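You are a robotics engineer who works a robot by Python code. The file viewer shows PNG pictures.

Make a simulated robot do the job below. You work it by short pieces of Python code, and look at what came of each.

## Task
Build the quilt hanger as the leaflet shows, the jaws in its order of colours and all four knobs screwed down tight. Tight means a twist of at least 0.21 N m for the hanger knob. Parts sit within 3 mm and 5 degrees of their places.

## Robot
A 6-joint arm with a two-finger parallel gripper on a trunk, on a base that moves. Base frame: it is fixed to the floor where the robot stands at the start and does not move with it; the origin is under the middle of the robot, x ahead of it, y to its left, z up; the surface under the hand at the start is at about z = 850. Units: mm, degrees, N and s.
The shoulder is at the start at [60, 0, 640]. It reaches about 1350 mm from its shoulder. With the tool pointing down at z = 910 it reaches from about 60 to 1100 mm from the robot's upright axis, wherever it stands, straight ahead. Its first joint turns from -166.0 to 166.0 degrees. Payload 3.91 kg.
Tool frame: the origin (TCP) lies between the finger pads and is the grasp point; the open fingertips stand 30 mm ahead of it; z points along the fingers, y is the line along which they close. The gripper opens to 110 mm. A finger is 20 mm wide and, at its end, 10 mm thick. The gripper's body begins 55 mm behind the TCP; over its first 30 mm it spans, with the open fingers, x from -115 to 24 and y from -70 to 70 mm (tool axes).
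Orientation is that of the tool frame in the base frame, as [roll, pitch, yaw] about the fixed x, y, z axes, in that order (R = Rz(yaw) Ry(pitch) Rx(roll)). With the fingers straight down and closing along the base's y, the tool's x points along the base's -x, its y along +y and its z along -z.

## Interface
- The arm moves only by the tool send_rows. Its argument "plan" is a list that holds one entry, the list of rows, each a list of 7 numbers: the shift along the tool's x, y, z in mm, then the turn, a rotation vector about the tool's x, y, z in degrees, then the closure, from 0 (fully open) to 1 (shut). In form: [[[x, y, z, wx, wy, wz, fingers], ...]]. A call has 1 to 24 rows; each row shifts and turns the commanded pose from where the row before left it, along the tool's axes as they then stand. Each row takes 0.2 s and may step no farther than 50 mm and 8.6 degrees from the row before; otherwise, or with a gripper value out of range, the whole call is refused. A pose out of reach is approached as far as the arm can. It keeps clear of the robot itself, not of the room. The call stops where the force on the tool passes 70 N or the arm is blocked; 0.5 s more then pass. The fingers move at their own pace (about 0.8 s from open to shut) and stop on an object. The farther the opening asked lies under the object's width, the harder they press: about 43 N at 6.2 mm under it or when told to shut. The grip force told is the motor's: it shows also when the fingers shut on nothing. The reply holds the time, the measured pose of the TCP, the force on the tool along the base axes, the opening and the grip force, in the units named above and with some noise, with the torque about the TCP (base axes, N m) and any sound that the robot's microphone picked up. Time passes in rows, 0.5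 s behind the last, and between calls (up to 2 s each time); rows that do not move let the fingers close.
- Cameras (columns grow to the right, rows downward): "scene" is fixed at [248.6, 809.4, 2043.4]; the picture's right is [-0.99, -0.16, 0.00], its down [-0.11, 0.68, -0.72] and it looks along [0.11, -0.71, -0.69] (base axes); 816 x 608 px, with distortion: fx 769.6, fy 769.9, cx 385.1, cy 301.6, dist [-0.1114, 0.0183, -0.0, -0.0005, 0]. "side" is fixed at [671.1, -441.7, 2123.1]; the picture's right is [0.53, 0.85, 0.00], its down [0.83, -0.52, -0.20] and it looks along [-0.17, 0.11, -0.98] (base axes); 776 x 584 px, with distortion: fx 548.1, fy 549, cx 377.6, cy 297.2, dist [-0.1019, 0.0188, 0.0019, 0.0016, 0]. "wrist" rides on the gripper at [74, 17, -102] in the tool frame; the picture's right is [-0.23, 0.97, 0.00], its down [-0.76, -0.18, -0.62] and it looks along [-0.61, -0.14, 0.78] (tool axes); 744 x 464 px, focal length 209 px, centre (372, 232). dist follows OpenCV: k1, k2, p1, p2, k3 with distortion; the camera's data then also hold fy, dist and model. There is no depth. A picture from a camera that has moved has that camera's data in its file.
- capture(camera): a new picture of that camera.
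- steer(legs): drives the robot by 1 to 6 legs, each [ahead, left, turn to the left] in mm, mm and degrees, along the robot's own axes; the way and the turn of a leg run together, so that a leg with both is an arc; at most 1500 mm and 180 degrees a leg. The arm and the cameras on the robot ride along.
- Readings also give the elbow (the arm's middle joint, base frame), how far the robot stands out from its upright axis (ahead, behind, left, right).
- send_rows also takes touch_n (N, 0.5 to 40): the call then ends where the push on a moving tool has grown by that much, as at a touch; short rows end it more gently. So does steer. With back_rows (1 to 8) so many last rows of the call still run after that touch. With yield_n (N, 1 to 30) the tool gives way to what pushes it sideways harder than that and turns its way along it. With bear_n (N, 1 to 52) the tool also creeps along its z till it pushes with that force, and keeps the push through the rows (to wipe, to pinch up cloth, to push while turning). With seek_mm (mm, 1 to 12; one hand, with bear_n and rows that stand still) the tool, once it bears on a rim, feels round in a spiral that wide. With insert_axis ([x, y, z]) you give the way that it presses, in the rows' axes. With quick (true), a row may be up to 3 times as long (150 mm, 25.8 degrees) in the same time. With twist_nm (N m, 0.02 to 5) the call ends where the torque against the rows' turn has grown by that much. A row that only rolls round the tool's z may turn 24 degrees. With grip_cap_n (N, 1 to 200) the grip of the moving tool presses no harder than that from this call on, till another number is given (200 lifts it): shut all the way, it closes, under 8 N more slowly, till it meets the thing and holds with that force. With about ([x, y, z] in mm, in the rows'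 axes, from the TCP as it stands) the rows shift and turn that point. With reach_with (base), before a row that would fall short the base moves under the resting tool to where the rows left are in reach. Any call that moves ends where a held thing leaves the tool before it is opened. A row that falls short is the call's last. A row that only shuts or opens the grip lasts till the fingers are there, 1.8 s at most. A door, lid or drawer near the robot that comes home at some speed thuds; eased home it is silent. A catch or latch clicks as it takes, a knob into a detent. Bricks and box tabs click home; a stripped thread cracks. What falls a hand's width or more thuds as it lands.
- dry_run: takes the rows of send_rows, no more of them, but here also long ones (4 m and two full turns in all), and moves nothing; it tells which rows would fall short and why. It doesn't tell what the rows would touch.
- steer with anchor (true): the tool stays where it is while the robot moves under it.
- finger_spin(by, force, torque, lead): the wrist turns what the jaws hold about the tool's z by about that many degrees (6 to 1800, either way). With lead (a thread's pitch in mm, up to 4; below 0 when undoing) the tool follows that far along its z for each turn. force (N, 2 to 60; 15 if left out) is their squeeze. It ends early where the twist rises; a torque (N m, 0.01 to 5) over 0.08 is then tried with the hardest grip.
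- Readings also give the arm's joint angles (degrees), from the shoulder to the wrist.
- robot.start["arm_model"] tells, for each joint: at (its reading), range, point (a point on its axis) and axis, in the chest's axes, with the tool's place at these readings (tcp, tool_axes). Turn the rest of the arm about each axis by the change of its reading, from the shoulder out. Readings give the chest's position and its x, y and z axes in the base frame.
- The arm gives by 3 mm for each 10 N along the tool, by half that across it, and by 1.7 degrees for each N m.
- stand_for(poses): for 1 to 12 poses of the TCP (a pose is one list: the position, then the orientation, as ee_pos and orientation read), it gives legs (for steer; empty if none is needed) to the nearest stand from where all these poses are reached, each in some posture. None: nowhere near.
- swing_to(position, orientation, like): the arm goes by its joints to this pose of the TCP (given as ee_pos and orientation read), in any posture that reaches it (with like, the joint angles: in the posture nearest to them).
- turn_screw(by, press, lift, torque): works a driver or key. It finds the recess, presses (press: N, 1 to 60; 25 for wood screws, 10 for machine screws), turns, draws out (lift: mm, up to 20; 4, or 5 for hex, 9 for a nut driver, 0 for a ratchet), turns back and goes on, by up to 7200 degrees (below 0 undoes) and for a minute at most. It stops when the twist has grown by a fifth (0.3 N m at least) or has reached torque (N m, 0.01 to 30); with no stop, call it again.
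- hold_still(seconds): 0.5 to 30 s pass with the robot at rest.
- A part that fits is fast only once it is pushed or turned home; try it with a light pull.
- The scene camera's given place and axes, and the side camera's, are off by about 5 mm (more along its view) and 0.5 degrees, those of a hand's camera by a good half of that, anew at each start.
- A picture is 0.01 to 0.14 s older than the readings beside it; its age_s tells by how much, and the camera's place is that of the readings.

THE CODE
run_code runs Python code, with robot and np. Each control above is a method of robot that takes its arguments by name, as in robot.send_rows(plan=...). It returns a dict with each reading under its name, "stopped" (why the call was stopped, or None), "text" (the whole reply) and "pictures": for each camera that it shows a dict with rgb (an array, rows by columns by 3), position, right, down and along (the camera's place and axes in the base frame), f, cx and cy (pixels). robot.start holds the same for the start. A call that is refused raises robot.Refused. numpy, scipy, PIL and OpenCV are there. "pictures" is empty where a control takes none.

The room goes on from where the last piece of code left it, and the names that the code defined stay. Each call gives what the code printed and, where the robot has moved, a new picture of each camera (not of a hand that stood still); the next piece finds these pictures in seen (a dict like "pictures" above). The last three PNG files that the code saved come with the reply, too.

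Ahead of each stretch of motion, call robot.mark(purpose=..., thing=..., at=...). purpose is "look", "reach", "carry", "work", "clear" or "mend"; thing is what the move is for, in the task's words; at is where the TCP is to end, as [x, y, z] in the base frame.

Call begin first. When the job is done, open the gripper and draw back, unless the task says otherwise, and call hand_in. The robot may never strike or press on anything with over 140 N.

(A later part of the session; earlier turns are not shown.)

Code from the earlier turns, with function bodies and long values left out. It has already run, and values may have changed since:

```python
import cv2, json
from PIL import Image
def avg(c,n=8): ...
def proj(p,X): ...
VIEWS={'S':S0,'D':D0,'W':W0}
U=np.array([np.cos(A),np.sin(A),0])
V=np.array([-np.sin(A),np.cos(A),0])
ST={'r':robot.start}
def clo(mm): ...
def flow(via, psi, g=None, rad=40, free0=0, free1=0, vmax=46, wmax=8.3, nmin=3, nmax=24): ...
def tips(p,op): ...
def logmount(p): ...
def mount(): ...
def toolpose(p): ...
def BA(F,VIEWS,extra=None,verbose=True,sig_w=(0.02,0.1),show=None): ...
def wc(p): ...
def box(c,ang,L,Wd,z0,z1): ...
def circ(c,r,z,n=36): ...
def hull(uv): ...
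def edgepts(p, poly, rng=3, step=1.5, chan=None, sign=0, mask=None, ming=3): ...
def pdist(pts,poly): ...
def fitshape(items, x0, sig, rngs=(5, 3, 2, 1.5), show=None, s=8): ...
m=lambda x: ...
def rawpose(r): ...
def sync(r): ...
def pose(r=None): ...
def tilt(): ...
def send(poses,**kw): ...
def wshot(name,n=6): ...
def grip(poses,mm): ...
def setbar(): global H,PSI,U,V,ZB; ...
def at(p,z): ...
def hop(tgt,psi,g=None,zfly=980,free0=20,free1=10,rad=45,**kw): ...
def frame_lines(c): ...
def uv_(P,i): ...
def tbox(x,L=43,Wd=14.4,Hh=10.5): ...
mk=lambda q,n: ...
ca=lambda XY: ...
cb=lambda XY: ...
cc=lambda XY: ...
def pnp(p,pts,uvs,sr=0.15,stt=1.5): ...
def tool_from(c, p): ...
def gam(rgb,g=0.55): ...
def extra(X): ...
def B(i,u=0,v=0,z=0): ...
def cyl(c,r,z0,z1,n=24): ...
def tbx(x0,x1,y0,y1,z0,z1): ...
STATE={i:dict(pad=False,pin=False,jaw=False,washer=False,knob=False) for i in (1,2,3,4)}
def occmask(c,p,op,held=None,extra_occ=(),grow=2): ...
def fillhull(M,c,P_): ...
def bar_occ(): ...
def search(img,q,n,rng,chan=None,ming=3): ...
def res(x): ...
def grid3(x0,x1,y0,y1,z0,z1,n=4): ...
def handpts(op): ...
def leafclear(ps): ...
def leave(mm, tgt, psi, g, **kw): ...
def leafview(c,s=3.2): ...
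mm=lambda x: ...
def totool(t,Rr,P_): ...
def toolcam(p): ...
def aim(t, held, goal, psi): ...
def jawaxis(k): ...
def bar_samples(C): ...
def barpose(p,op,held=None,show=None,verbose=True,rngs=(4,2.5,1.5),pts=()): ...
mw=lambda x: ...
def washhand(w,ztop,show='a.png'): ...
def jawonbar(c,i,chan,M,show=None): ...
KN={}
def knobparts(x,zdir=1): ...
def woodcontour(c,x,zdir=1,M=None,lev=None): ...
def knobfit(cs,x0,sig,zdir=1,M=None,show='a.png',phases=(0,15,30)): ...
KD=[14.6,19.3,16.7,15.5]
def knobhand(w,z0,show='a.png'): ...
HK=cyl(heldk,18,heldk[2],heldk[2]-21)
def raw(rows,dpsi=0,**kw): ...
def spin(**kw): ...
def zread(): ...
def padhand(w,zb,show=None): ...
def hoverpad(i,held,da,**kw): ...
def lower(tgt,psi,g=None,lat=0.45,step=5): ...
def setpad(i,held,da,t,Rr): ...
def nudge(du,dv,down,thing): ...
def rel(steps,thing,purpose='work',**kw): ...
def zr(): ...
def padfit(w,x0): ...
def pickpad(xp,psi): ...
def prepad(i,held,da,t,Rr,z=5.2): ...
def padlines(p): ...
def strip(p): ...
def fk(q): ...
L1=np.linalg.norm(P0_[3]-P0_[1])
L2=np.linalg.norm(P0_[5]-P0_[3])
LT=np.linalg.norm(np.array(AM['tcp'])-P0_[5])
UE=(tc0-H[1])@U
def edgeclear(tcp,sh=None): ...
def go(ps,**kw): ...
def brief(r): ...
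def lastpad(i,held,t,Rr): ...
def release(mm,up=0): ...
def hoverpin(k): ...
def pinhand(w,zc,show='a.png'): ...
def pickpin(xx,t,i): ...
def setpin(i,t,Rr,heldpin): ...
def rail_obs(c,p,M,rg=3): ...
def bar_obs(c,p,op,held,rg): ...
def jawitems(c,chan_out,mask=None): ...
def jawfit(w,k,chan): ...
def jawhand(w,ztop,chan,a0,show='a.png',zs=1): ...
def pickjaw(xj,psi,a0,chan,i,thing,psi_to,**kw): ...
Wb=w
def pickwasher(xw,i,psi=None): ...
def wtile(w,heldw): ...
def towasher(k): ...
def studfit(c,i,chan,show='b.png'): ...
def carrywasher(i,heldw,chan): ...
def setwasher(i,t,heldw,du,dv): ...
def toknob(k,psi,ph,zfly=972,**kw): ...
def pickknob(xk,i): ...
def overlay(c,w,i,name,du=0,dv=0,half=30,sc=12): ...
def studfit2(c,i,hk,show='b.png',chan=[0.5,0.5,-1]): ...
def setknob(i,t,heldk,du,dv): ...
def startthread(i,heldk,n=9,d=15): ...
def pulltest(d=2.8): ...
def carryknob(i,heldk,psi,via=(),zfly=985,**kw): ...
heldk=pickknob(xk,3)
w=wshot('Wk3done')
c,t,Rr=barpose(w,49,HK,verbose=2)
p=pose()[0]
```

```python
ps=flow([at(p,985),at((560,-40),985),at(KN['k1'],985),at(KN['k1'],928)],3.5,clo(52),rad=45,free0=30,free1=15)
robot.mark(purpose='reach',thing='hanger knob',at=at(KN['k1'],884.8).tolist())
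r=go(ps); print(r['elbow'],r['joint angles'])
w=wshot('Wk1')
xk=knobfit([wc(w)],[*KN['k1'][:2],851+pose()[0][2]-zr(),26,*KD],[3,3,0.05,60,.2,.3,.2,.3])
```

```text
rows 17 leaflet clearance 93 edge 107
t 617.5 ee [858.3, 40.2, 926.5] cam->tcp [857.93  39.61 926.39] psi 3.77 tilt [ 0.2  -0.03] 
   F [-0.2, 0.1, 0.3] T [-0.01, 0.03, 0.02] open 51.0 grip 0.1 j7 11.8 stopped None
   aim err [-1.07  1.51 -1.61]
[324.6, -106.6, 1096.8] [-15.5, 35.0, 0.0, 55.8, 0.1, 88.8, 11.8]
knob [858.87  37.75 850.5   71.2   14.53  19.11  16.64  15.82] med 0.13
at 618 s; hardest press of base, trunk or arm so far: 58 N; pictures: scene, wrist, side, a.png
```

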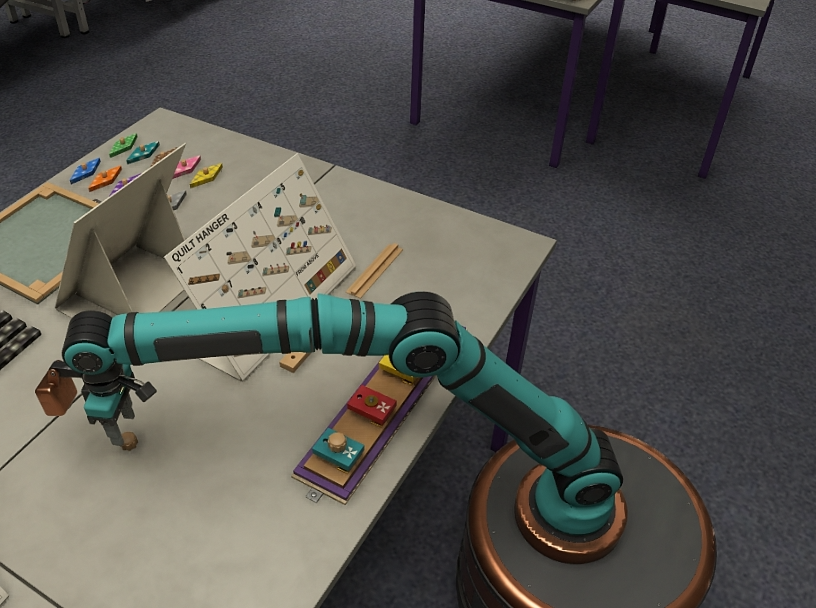

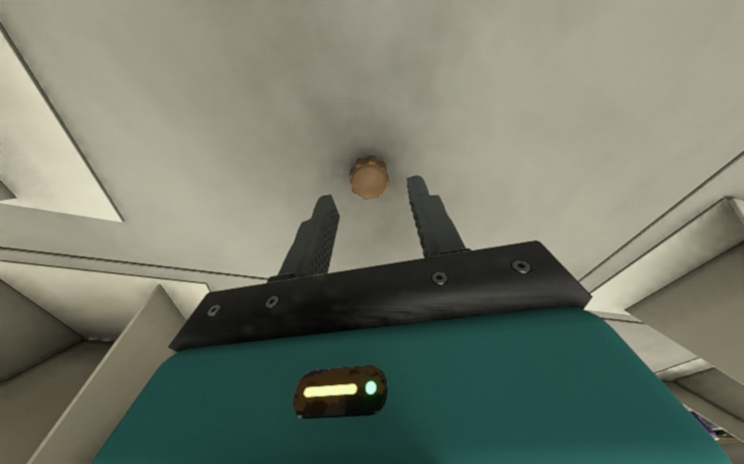

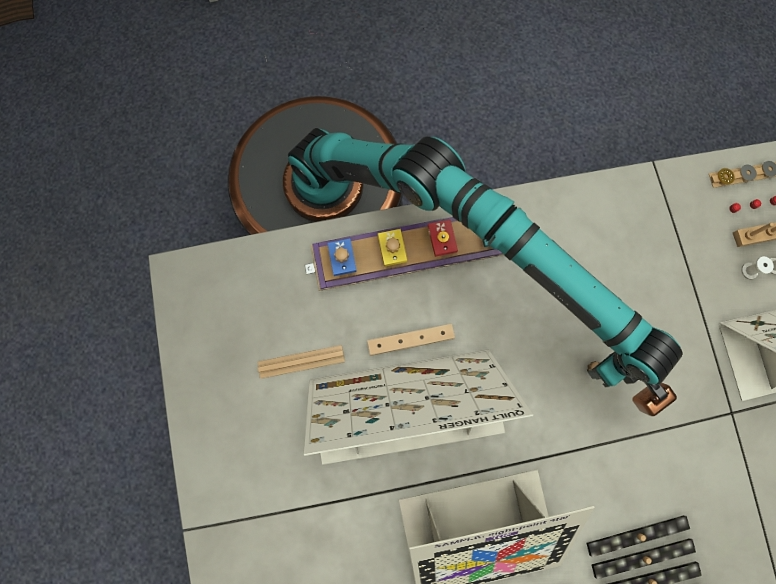

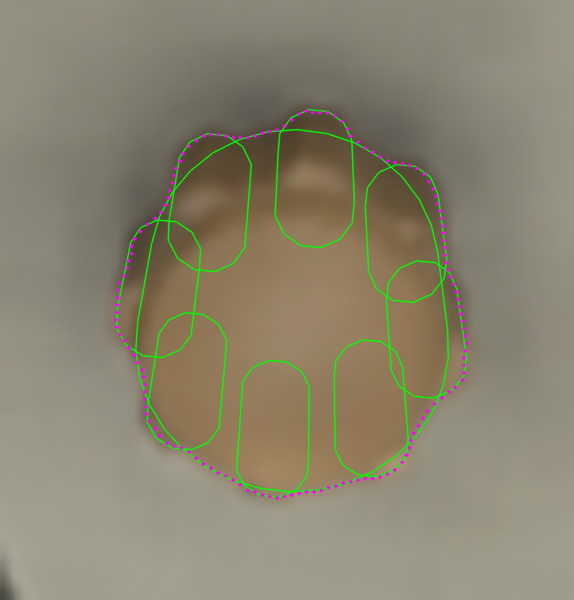

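```python
heldk=pickknob(xk,2); print(heldk)
w,c,t,Rr,xs=carryknob(2,heldk,ST['psi'],zfly=980)
```

```text
rows 7 leaflet clearance 156 edge 107
t 619.6 ee [860.0, 36.3, 886.4] cam->tcp [859.63  37.79 885.34] psi 3.70 tilt [0.02 0.19] 
   F [-0.4, -0.6, -0.6] T [0.0, -0.02, -0.02] open 31.7 grip 23.2 j7 11.7 stopped None
   > mean force: [-0.34, -0.08, -0.01]
   aim err [0.76 0.04 1.05]
z0 34.560419743404395
knob [-0.05 -0.19 34.56 22.29 14.9  18.95 17.14 15.34] med 0.30
[-0.05 -0.19 34.56]
rows 15 leaflet clearance 102 edge 107
t 623.6 ee [430.5, -98.8, 962.9] cam->tcp [429.39 -98.62 963.39] psi 3.56 tilt [ 0.06 -0.08] 
   F [-0.1, 0.7, -0.1] T [0.03, -0.01, -0.01] open 31.7 grip 41.9 j7 9.6 stopped None
   aim err [-2.04  1.43 -2.3 ]
barpose tcp [428.87 -98.53 964.67] vs reading [-0.52  0.09  1.28] psi 3.64 tilt [ 0.01 -0.08] n 125 med 0.10
     near:0.0 far:0.1 []
[-14.3   7.1  55. ]
fit [ 0.07 -0.68 -0.01  0.09] n 21 med|r| 0.19 inl 0.86
at 624 s; hardest press of base, trunk or arm so far: 58 N; pictures: scene, wrist, side, b.png, a.png, c.png
```

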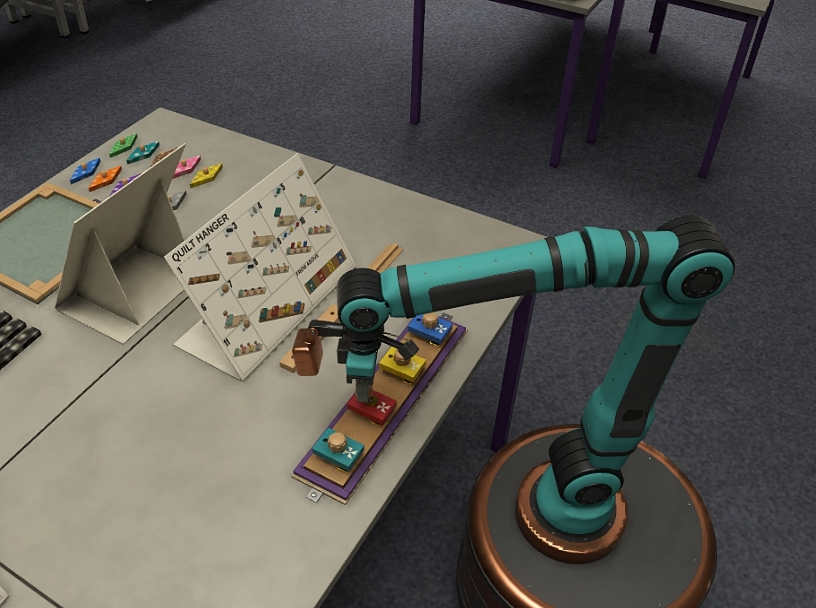

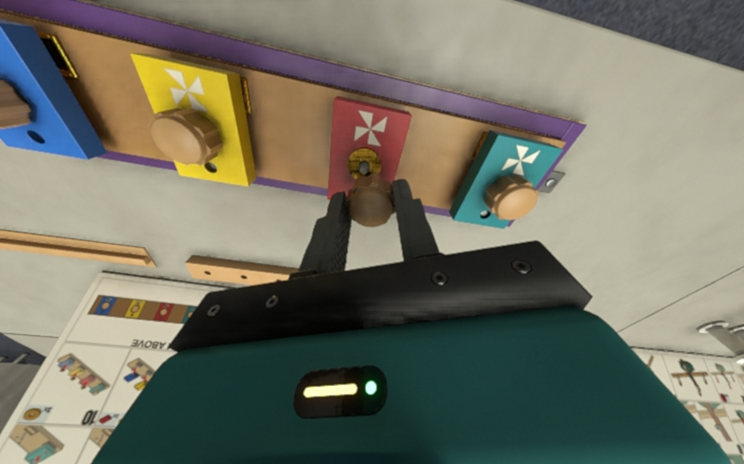

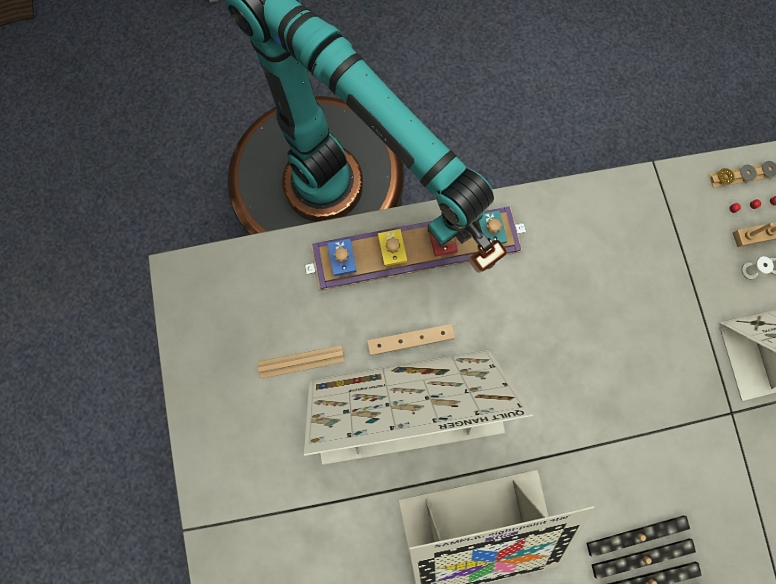

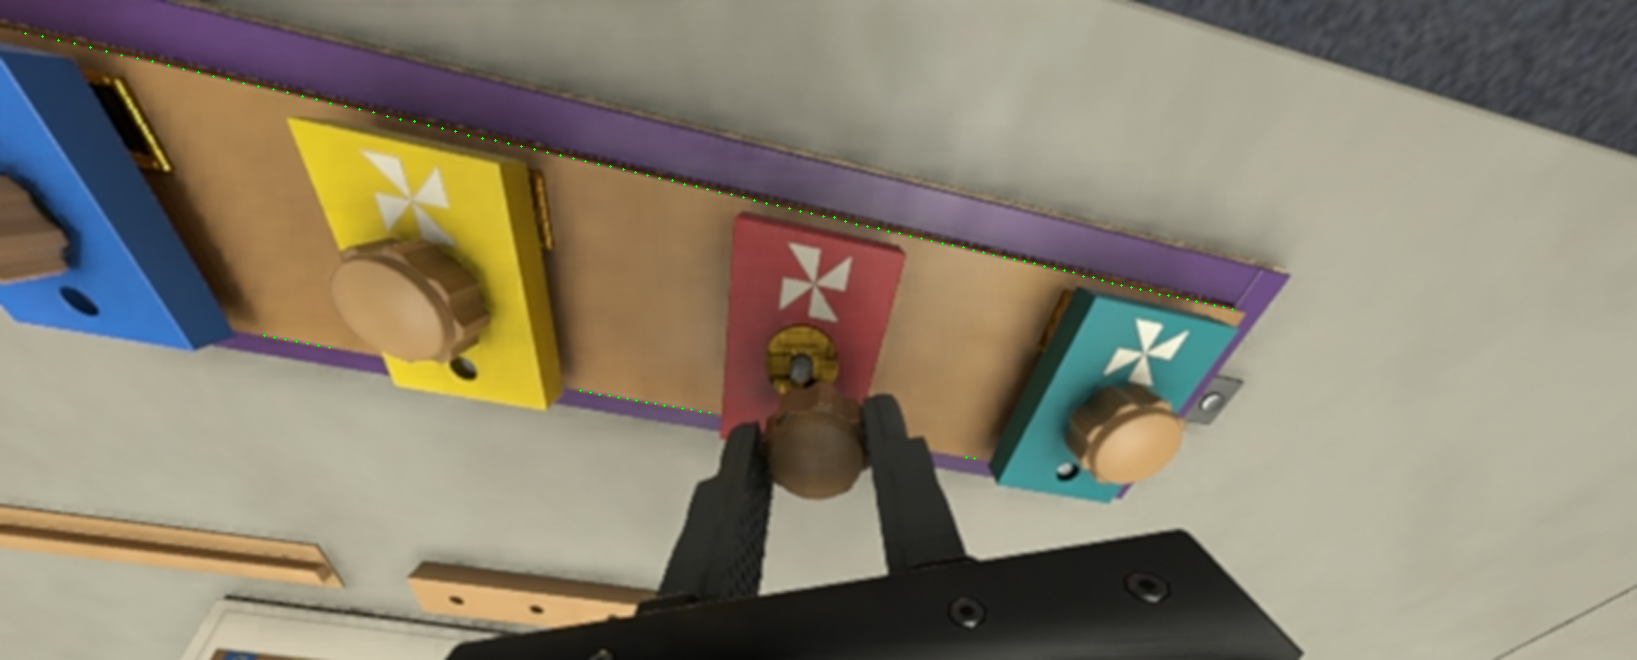

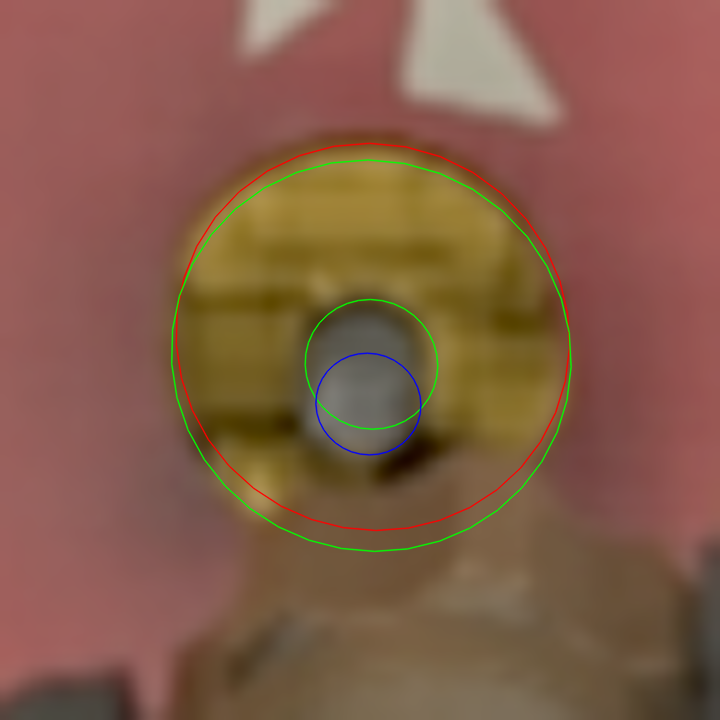

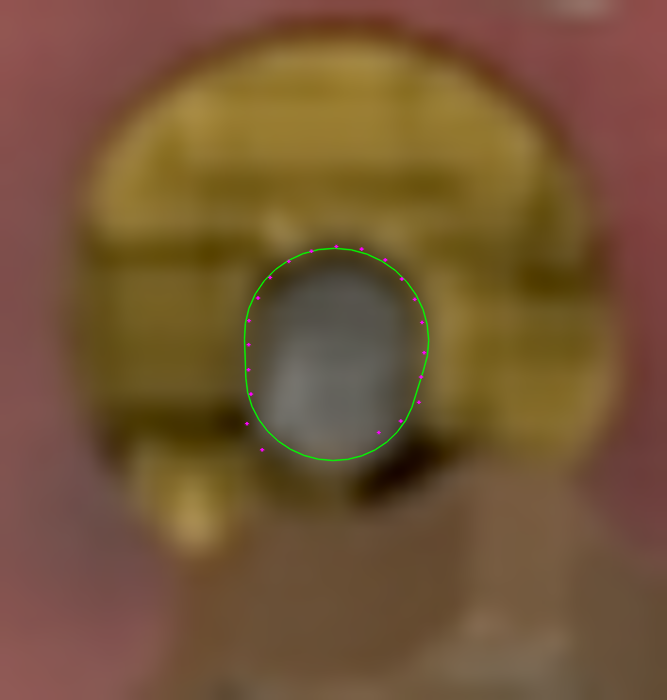

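```python
def jawtop(c,w,i,chan,op,held,show):
    # fit the silhouette of a fitted jaw, leaving out what its knob and the hand hide
    M=np.zeros(w['rgb'].shape[:2],np.uint8)
    s=B(i,-26,0); uv=proj(c,cyl(s[:2],19,ZB+30,ZB+54,24)); cv2.fillConvexPoly(M,cv2.convexHull(uv.round().astype(np.int32)),1)
    M[235:]=1; M[172:,322:425]=1
    return jawonbar(c,i,chan,M,show)
print('yellow'); jawtop(c,w,3,[-0.5,-0.5,1],31.6,HK,'a.png')
print('teal'); jawtop(c,w,1,[1,-0.5,-0.5],31.6,HK,'b.png')
w3=VIEWS['Wks3']; c3,_,_=barpose(w3,31.6,HK)
print('blue'); jawtop(c3,w3,4,[1,0,-1],31.6,HK,'c.png')
print('red'); jawtop(c3,w3,2,[-1,1,0],31.6,HK,None)
```

```text
yellow
fit [-0.48 -0.64  0.06 28.74] n 177 med|r| 0.17 inl 0.92
teal
fit [ 0.69 -0.39 -0.23 26.2 ] n 167 med|r| 0.36 inl 0.80
barpose tcp [ 386.75 -222.54  961.41] vs reading [-0.25  0.14  0.07] psi -30.83 tilt [-0.2  -0.15] n 87 med 0.06
blue
fit [ 0.09  1.4  -0.26 30.14] n 122 med|r| 0.15 inl 0.85
red
fit [ 0.59  0.15  0.16 26.95] n 208 med|r| 0.25 inl 0.81
at 624 s; hardest press of base, trunk or arm so far: 58 N; pictures: a.png, b.png, c.png
```

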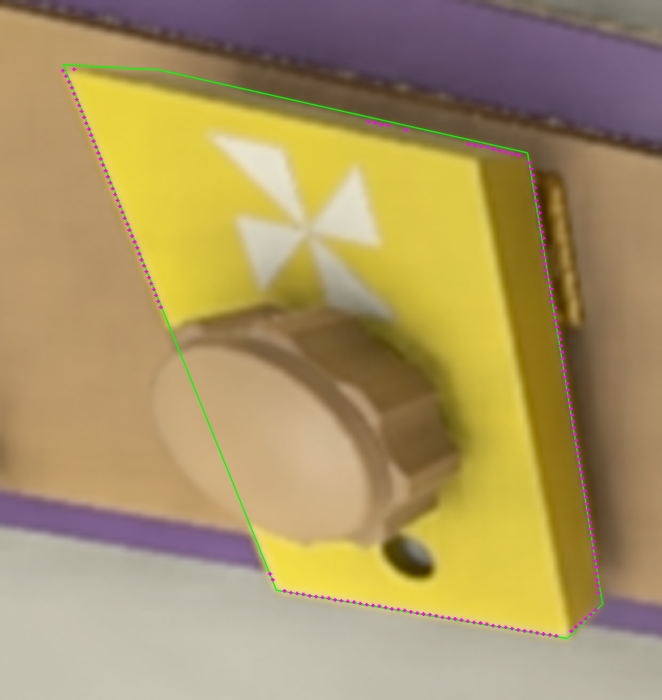

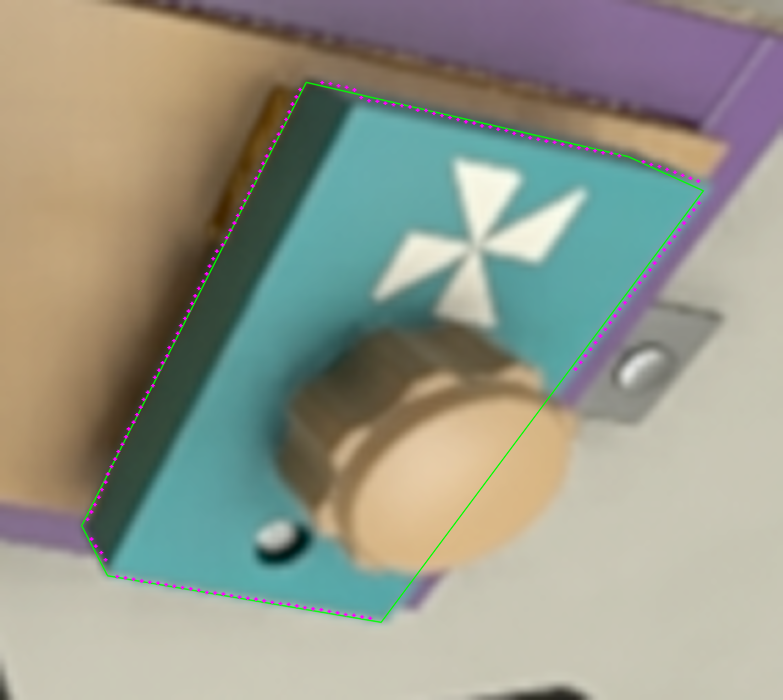

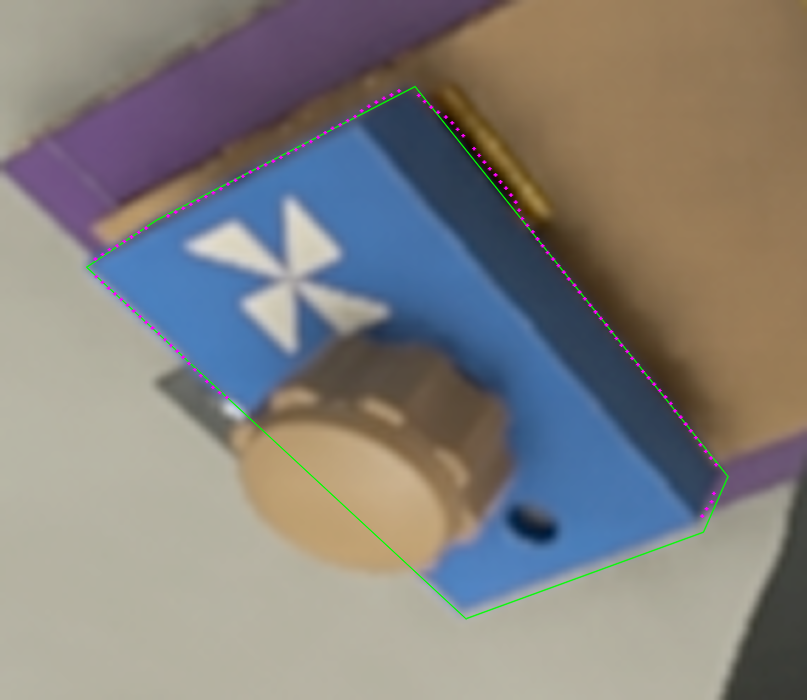

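```python
heldk[1]=0.0
w,c,t,Rr=setknob(2,t,heldk,0.0,-0.55)
```

```text
rows 11 leaflet clearance 195 edge 294
t 626.3 ee [417.4, -101.7, 945.3] cam->tcp [ 416.41 -102.42  945.64] psi 3.65 tilt [-0.06 -0.02] 
   F [0.1, 0.0, 1.0] T [-0.02, -0.01, 0.0] open 31.1 grip 40.8 j7 9.6 stopped stopped in row 11: the force on the tool changed by as much as was asked; the commanded pose now lies on the row's line, as far along as the tool got
   > stopped in row 11: the force on the tool changed by as much as was asked; the commanded pose now lies on the row's line, as far along as the tool got
   aim err [ 0.61 -0.54  5.23]
barpose tcp [ 415.69 -102.3   946.45] vs reading [-0.72  0.12  0.81] psi 3.61 tilt [-0.06 -0.02] n 120 med 0.07
     near:0.0 far:0.1 []
[-25.4  -0.9  36.8]
at 626 s; hardest press of base, trunk or arm so far: 58 N; pictures: scene, wrist, side
```

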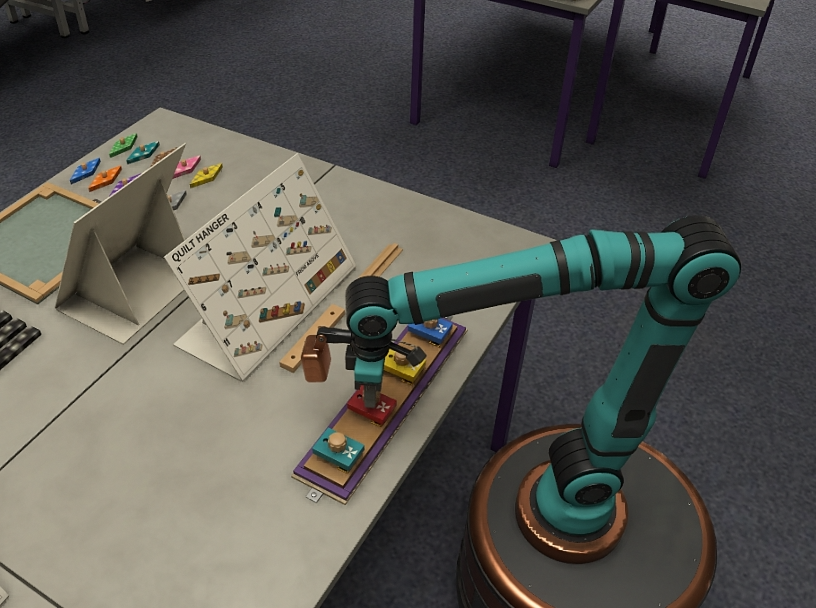

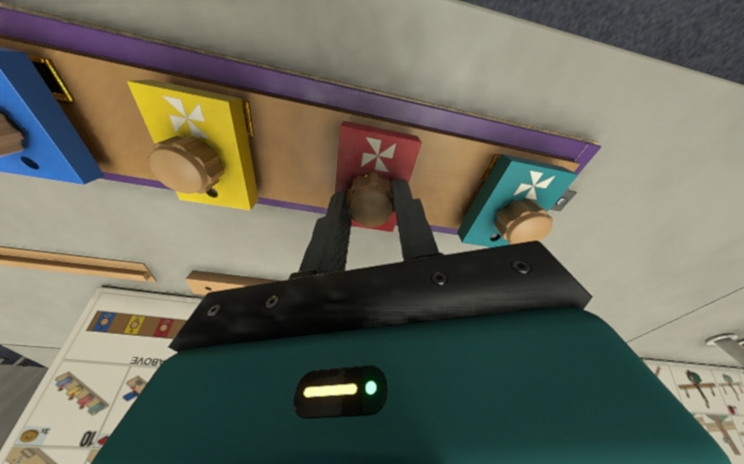

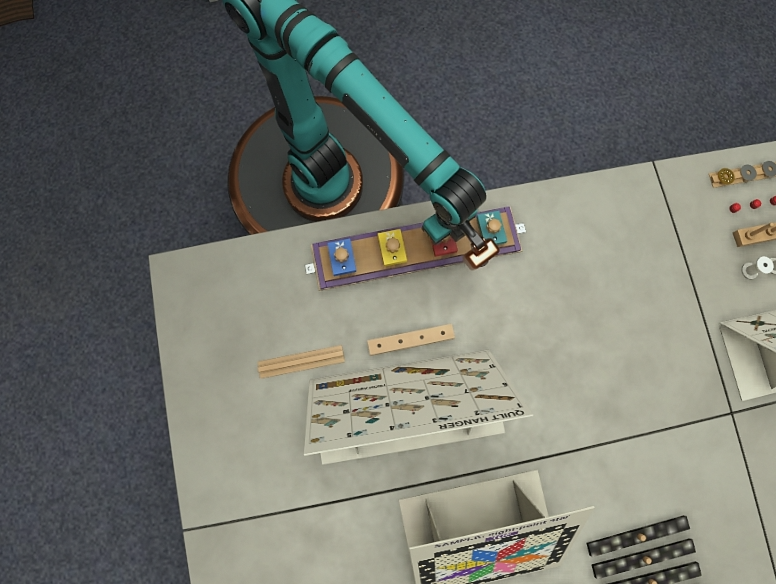

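```python
w,c,t,Rr=startthread(2,heldk,n=10)
r=pulltest(3.0)
w=wshot('Wtmp'); c,t,Rr=barpose(w,31.6,HK,verbose=2); print(uv_(t+Rr@heldk,2))
```

```text
t 628.8 ee [416.2, -102.1, 944.7] cam->tcp [ 416.03 -102.02  944.78] psi -146.59 tilt [-0.28  0.04] 
   F [-1.6, -0.8, 3.6] T [-0.11, 0.01, 0.03] open 31.0 grip 41.0 j7 159.9 stopped None
t: 628.8
ee_pos: [416.2, -102.1, 944.7]
orientation: [179.8, 0.1, 33.5]
contact_force: [-1.6, -0.8, 3.6]
ft_torque: [-0.11, 0.01, 0.03]
opening: 31.0
grip_force: 41.0
joint angles: [-13.3, -11.8, 0.0, 114.9, -0.2, 76.9, 159.9]
elbow: [-115.5, -227.0, 1225.8]
joints allow a turn about the tool's z of: [10.0, -330.0]
robot x, y, heading: [-103.2, -209.1, 0.2]
stands out: [613.0, 305.0, 305.0, 305.0]
chest position: [-39.3, -209.5, 639.7]
chest axes: [[1.0, 0.0009, -0.0016], [-0.0009, 1.0, -0.0002], [0.0016, 0.0002, 1.0]]
hardest press of base, trunk or arm so far: 58 N
stops so far: 1
barpose tcp [ 414.65 -102.45  946.04] vs reading [-1.38 -0.43  1.27] psi -146.50 tilt [-0.23  0.06] n 75 med 0.09
     near:0.1 far:0.0 []
[-26.4  -1.6  36.4]
t 629.7 ee [416.3, -102.1, 944.7] cam->tcp [ 416.02 -102.05  944.81] psi -146.62 tilt [-0.21  0.09] 
   F [-4.0, -0.9, -4.7] T [-0.03, 0.03, -0.03] open 31.0 grip 40.3 j7 159.9 stopped None
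   > mean force: [-3.75, -0.74, -3.95]
barpose tcp [ 414.7  -102.43  946.02] vs reading [-1.32 -0.38  1.22] psi -146.61 tilt [-0.2  0.1] n 71 med 0.06
     near:0.1 far:-0.0 []
[-26.4  -1.5  36.3]
at 630 s; hardest press of base, trunk or arm so far: 58 N; pictures: scene, wrist, side
```

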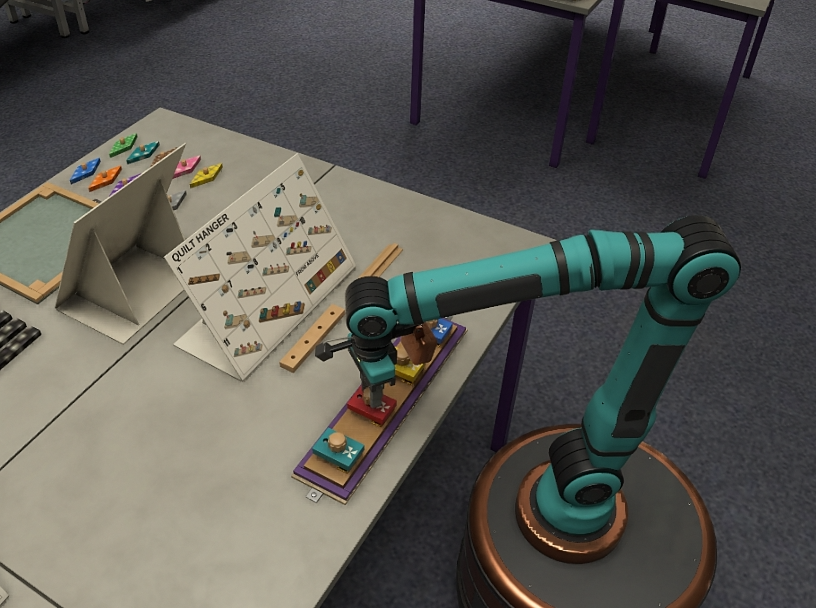

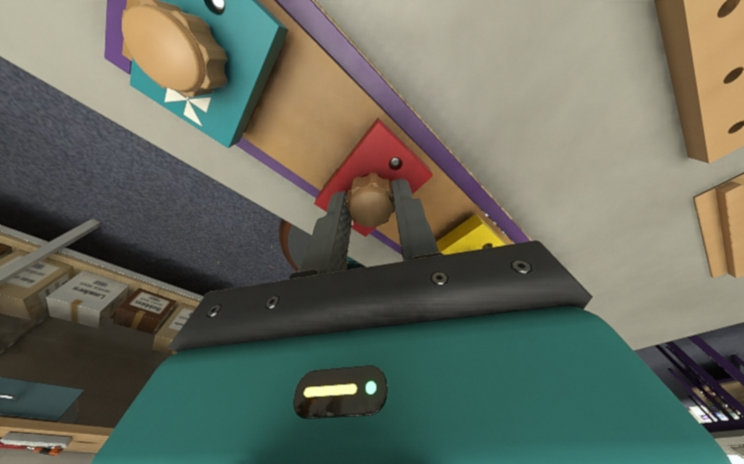

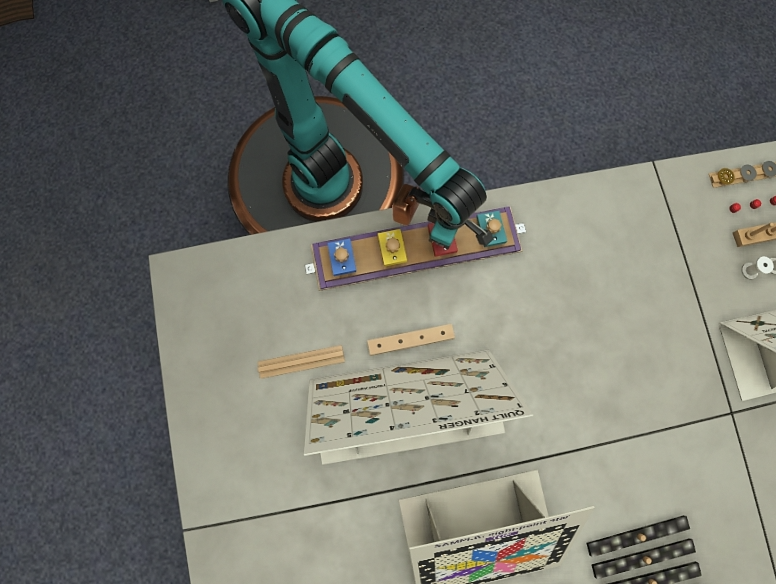

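```python
robot.mark(purpose='work',thing='hanger knob',at=(pose()[0]-[0,0,5]).tolist())
r=spin(by=1800,force=15,torque=0.32,lead=1.25)
w=wshot('Wtmp'); c,t,Rr=barpose(w,49,HK,verbose=2); print(uv_(t+Rr@heldk,2))
Image.fromarray(np.hstack([cv2.resize(gam(v['rgb'][150:250,320:425],0.7),None,fx=7,fy=7,interpolation=cv2.INTER_CUBIC) for v in (VIEWS['Wks2'],w)])).save('a.png')
```

```text
t 688.8 ee [416.4, -101.4, 942.0] cam->tcp [ 415.43 -101.74  941.88] psi -136.99 tilt [-0.72 -0.35] 
   F [0.8, 0.8, -0.3] T [0.0, -0.03, 0.01] open 48.3 grip 0.1 j7 150.8 stopped None
   > mean force: [0.33, 0.07, -0.03]
   > fingers rolled: 890.0
   > strokes: 6
barpose tcp [ 414.66 -101.93  942.66] vs reading [-0.77 -0.19  0.78] psi -136.99 tilt [-0.71 -0.34] n 41 med 0.06
     near:0.1 far:0.0 []
[-26.3  -1.3  33. ]
at 689 s; hardest press of base, trunk or arm so far: 58 N; pictures: scene, wrist, side, a.png
```

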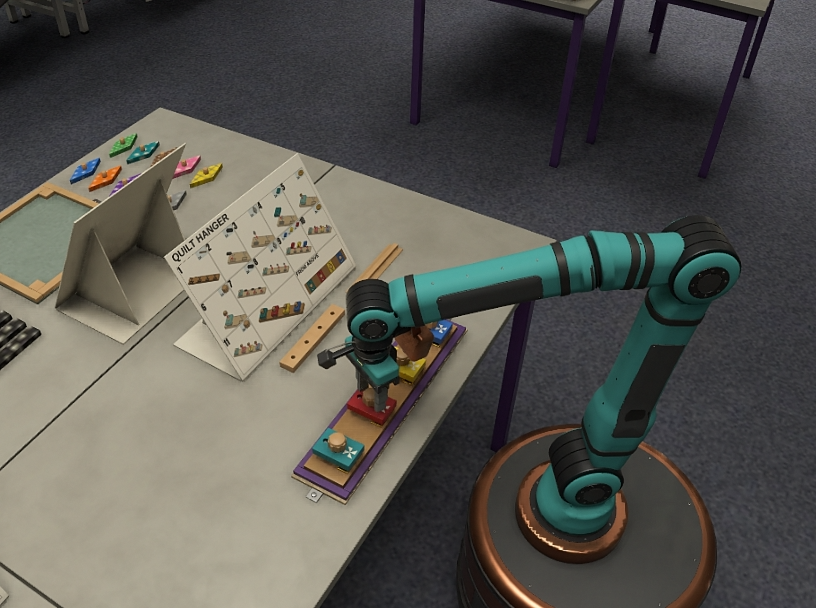

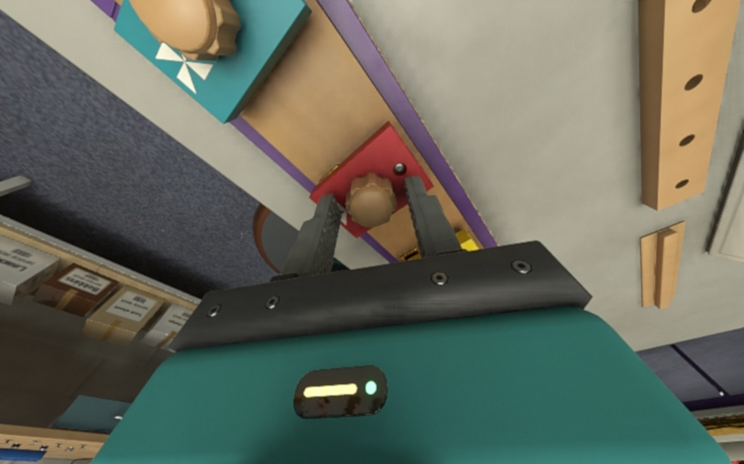

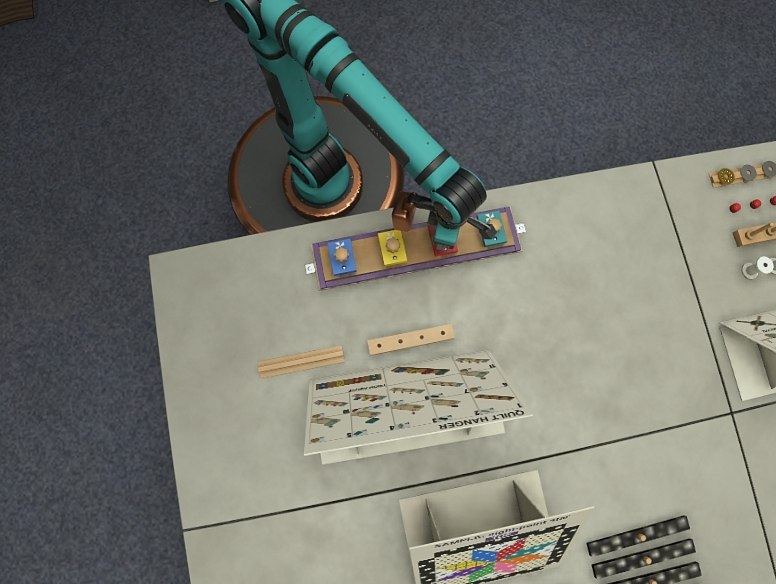

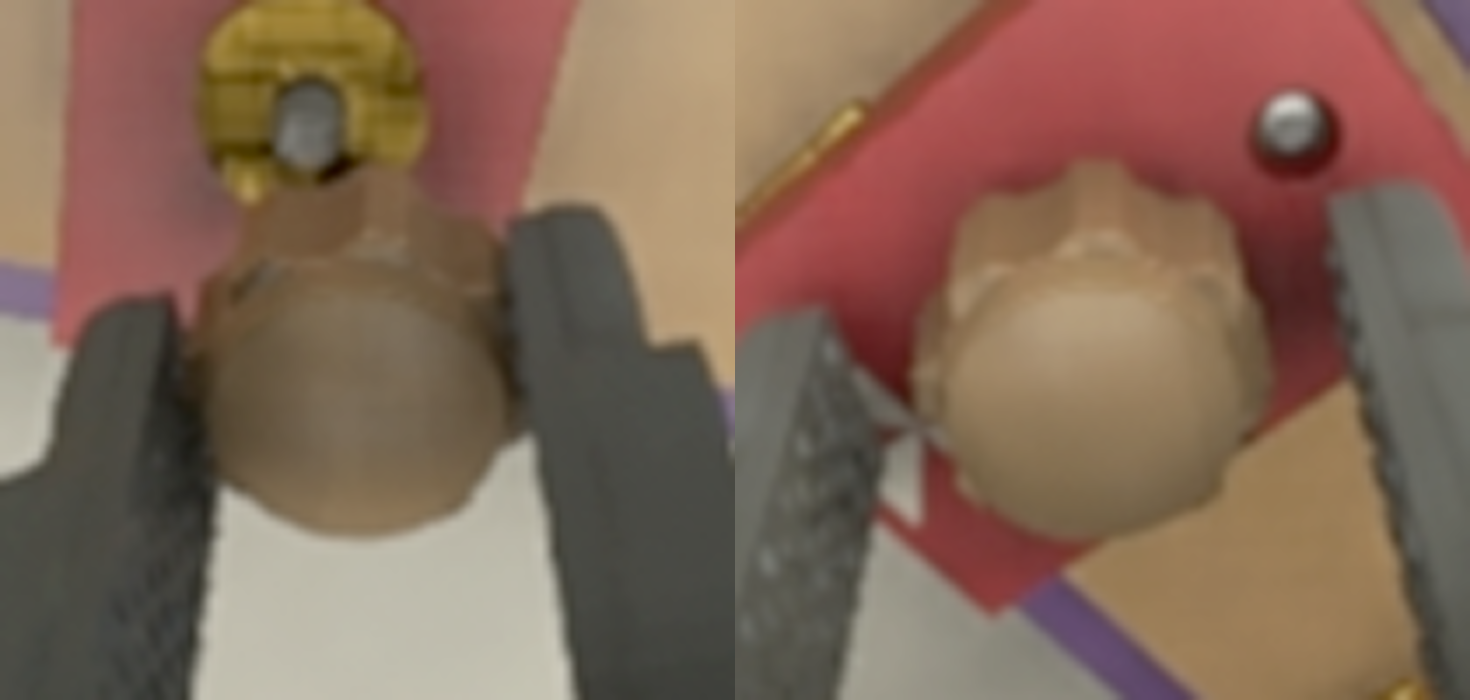

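```python
robot.mark(purpose='work',thing='hanger knob',at=(pose()[0]-[0,0,1.5]).tolist())
r=spin(by=1800,force=15,torque=0.32,lead=1.25)
w=wshot('Wk2done'); c,t,Rr=barpose(w,49,HK,verbose=2); print(uv_(t+Rr@heldk,2))
Image.fromarray(np.hstack([cv2.resize(gam(v['rgb'][150:250,320:425],0.7),None,fx=7,fy=7,interpolation=cv2.INTER_CUBIC) for v in (VIEWS['Wks2'],w)])).save('a.png')
```

```text
t 735.5 ee [415.7, -100.7, 939.3] cam->tcp [416.09 -99.99 939.1 ] psi -67.16 tilt [-0.87 -0.29] 
   F [0.5, -0.6, -0.3] T [-0.02, 0.01, -0.04] open 48.4 grip 0.1 j7 81.1 stopped the twist at the wrist rose to the torque asked for
   > mean force: [0.33, 0.13, 0.15]
   > fingers rolled: 465.0
   > strokes: 5
   > stopped: the twist at the wrist rose to the torque asked for
barpose tcp [415.67 -99.87 939.22] vs reading [-0.42  0.12  0.12] psi -67.14 tilt [-0.86 -0.27] n 42 med 0.06
     near:0.0 far:0.0 []
[-26.    0.9  29.5]
at 735 s; hardest press of base, trunk or arm so far: 58 N; pictures: scene, wrist, side, a.png
```

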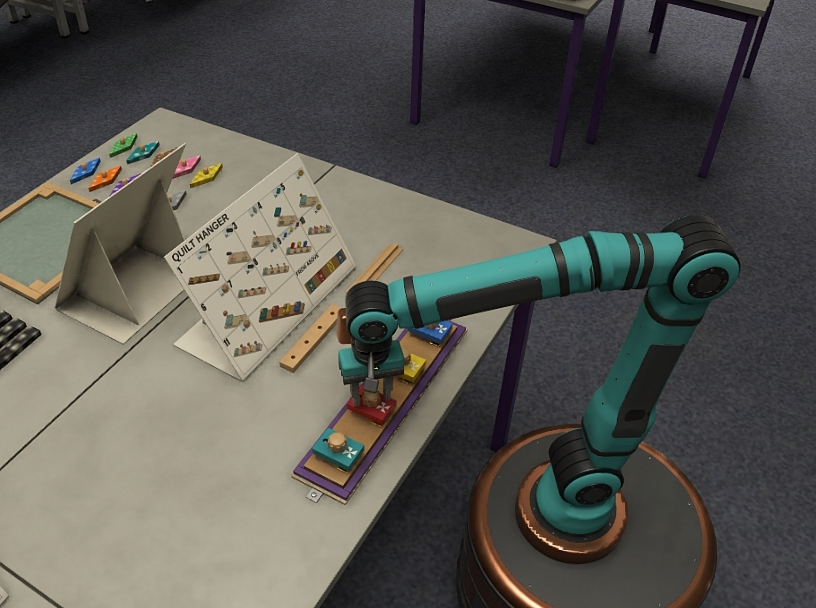

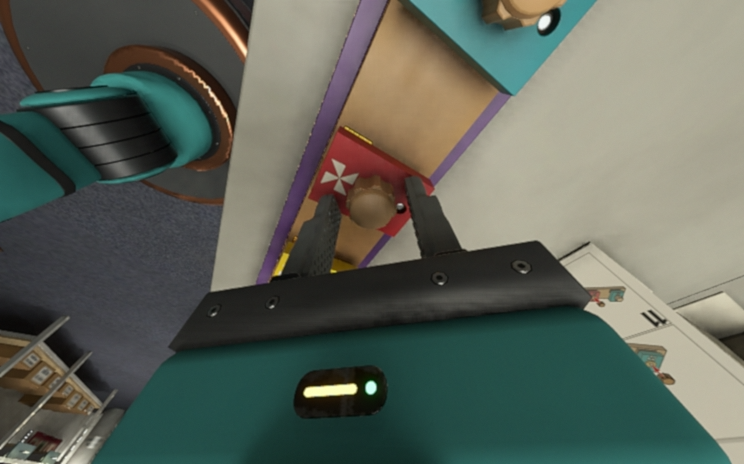

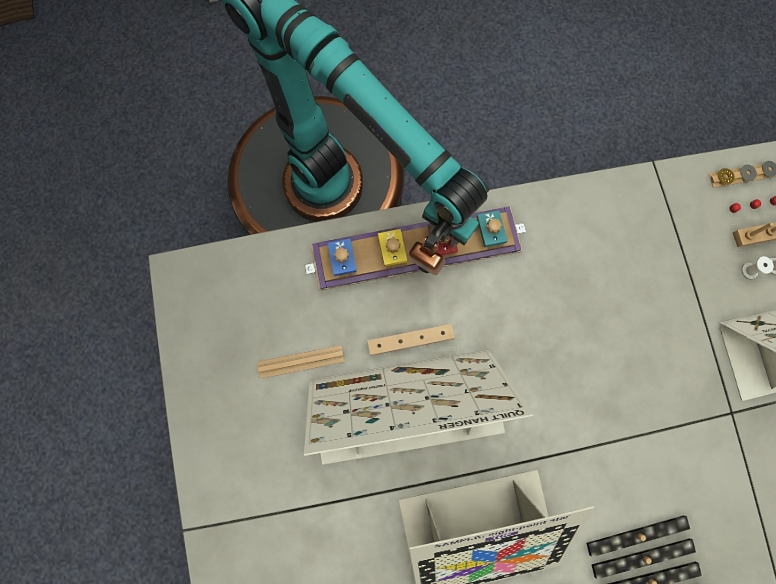

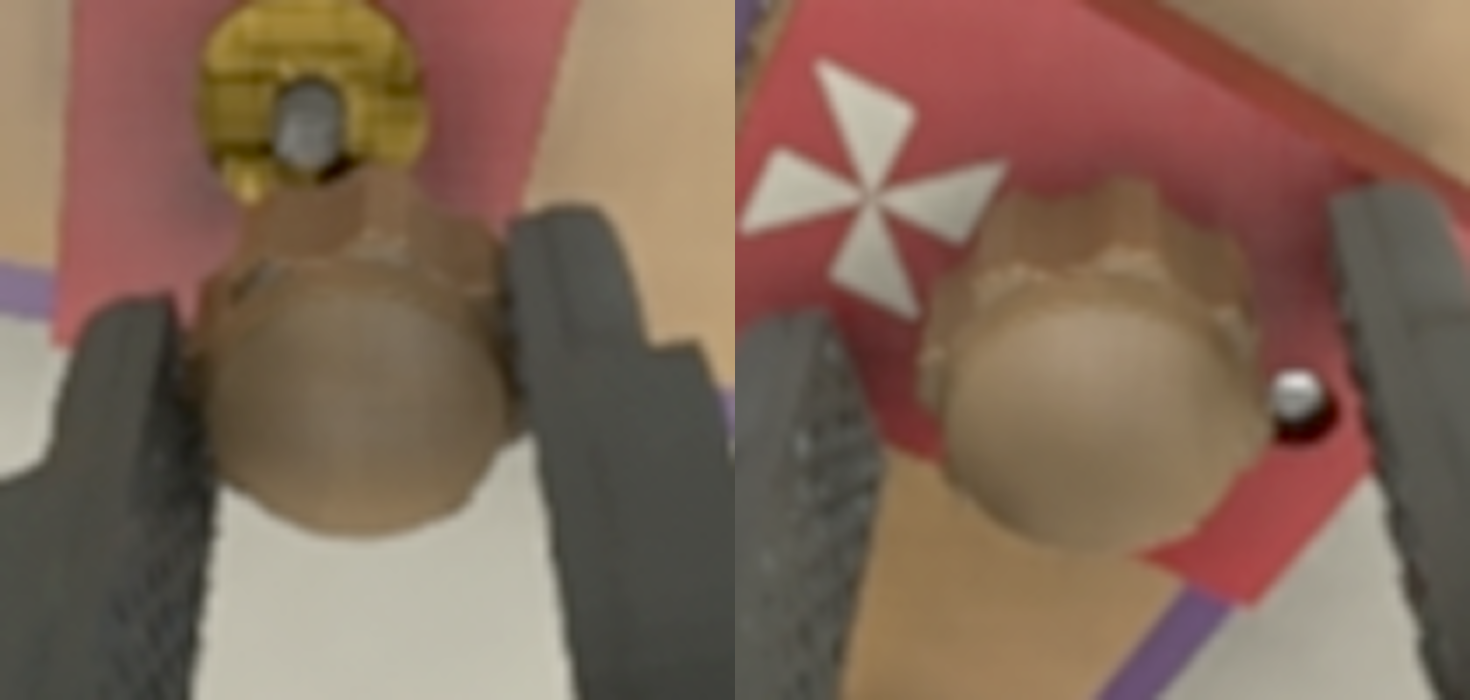

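```python
STATE[2]['knob']=True
p=pose()[0]; end=at(p-40*U-110*V,1090)
ps=flow([at(p,1010),end],ST['psi'],0.0,rad=45,free0=30,free1=5)
robot.mark(purpose='clear',thing='quilt hanger',at=end.tolist())
r=go(ps)
w=wshot('Wend'); c,t,Rr=barpose(w,110,None,verbose=2)
sc=avg('scene',8); sd=avg('side',8)
Image.fromarray(cv2.resize(sc['rgb'][290:520,270:490],None,fx=4.5,fy=4.5,interpolation=cv2.INTER_CUBIC)).save('a.png')
Image.fromarray(cv2.resize(sd['rgb'][185:305,295:535],None,fx=6,fy=6,interpolation=cv2.INTER_CUBIC)).save('b.png')
Image.fromarray(cv2.resize(w['rgb'][0:260,150:600],None,fx=3.3,fy=3.3,interpolation=cv2.INTER_CUBIC)).save('c.png')
print(r['text'])
```

```text
rows 7 leaflet clearance 209 edge 296
t 737.4 ee [341.6, -191.0, 1089.7] cam->tcp [ 340.16 -191.99 1090.56] psi -67.13 tilt [0.02 0.03] 
   F [1.5, 0.0, -0.8] T [0.01, -0.01, 0.02] open 110.1 grip 0.0 j7 69.8 stopped None
   aim err [ 0.21 -3.11  0.56]
barpose tcp [ 339.32 -191.92 1090.6 ] vs reading [-0.84  0.07  0.04] psi -67.12 tilt [0.03 0.06] n 68 med 0.07
     near:0.1 far:0.1 []
t: 737.4
ee_pos: [341.6, -191.0, 1089.7]
orientation: [179.9, -0.1, 112.9]
contact_force: [1.5, 0.0, -0.8]
ft_torque: [0.01, -0.01, 0.02]
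opening: 110.1
grip_force: 0.0
joint angles: [-2.6, -20.4, 0.0, 106.4, 0.1, 93.9, 69.8]
elbow: [-201.8, -214.1, 1213.8]
joints allow a turn about the tool's z of: [100.0, -240.0]
robot x, y, heading: [-103.1, -209.1, 0.2]
stands out: [526.0, 305.0, 305.0, 305.0]
chest position: [-39.4, -209.6, 639.7]
chest axes: [[1.0, 0.0009, -0.0013], [-0.0009, 1.0, 0.0], [0.0013, 0.0, 1.0]]
hardest press of base, trunk or arm so far: 58 N
stops so far: 1
at 737 s; hardest press of base, trunk or arm so far: 58 N; pictures: scene, wrist, side, a.png, b.png, c.png
```

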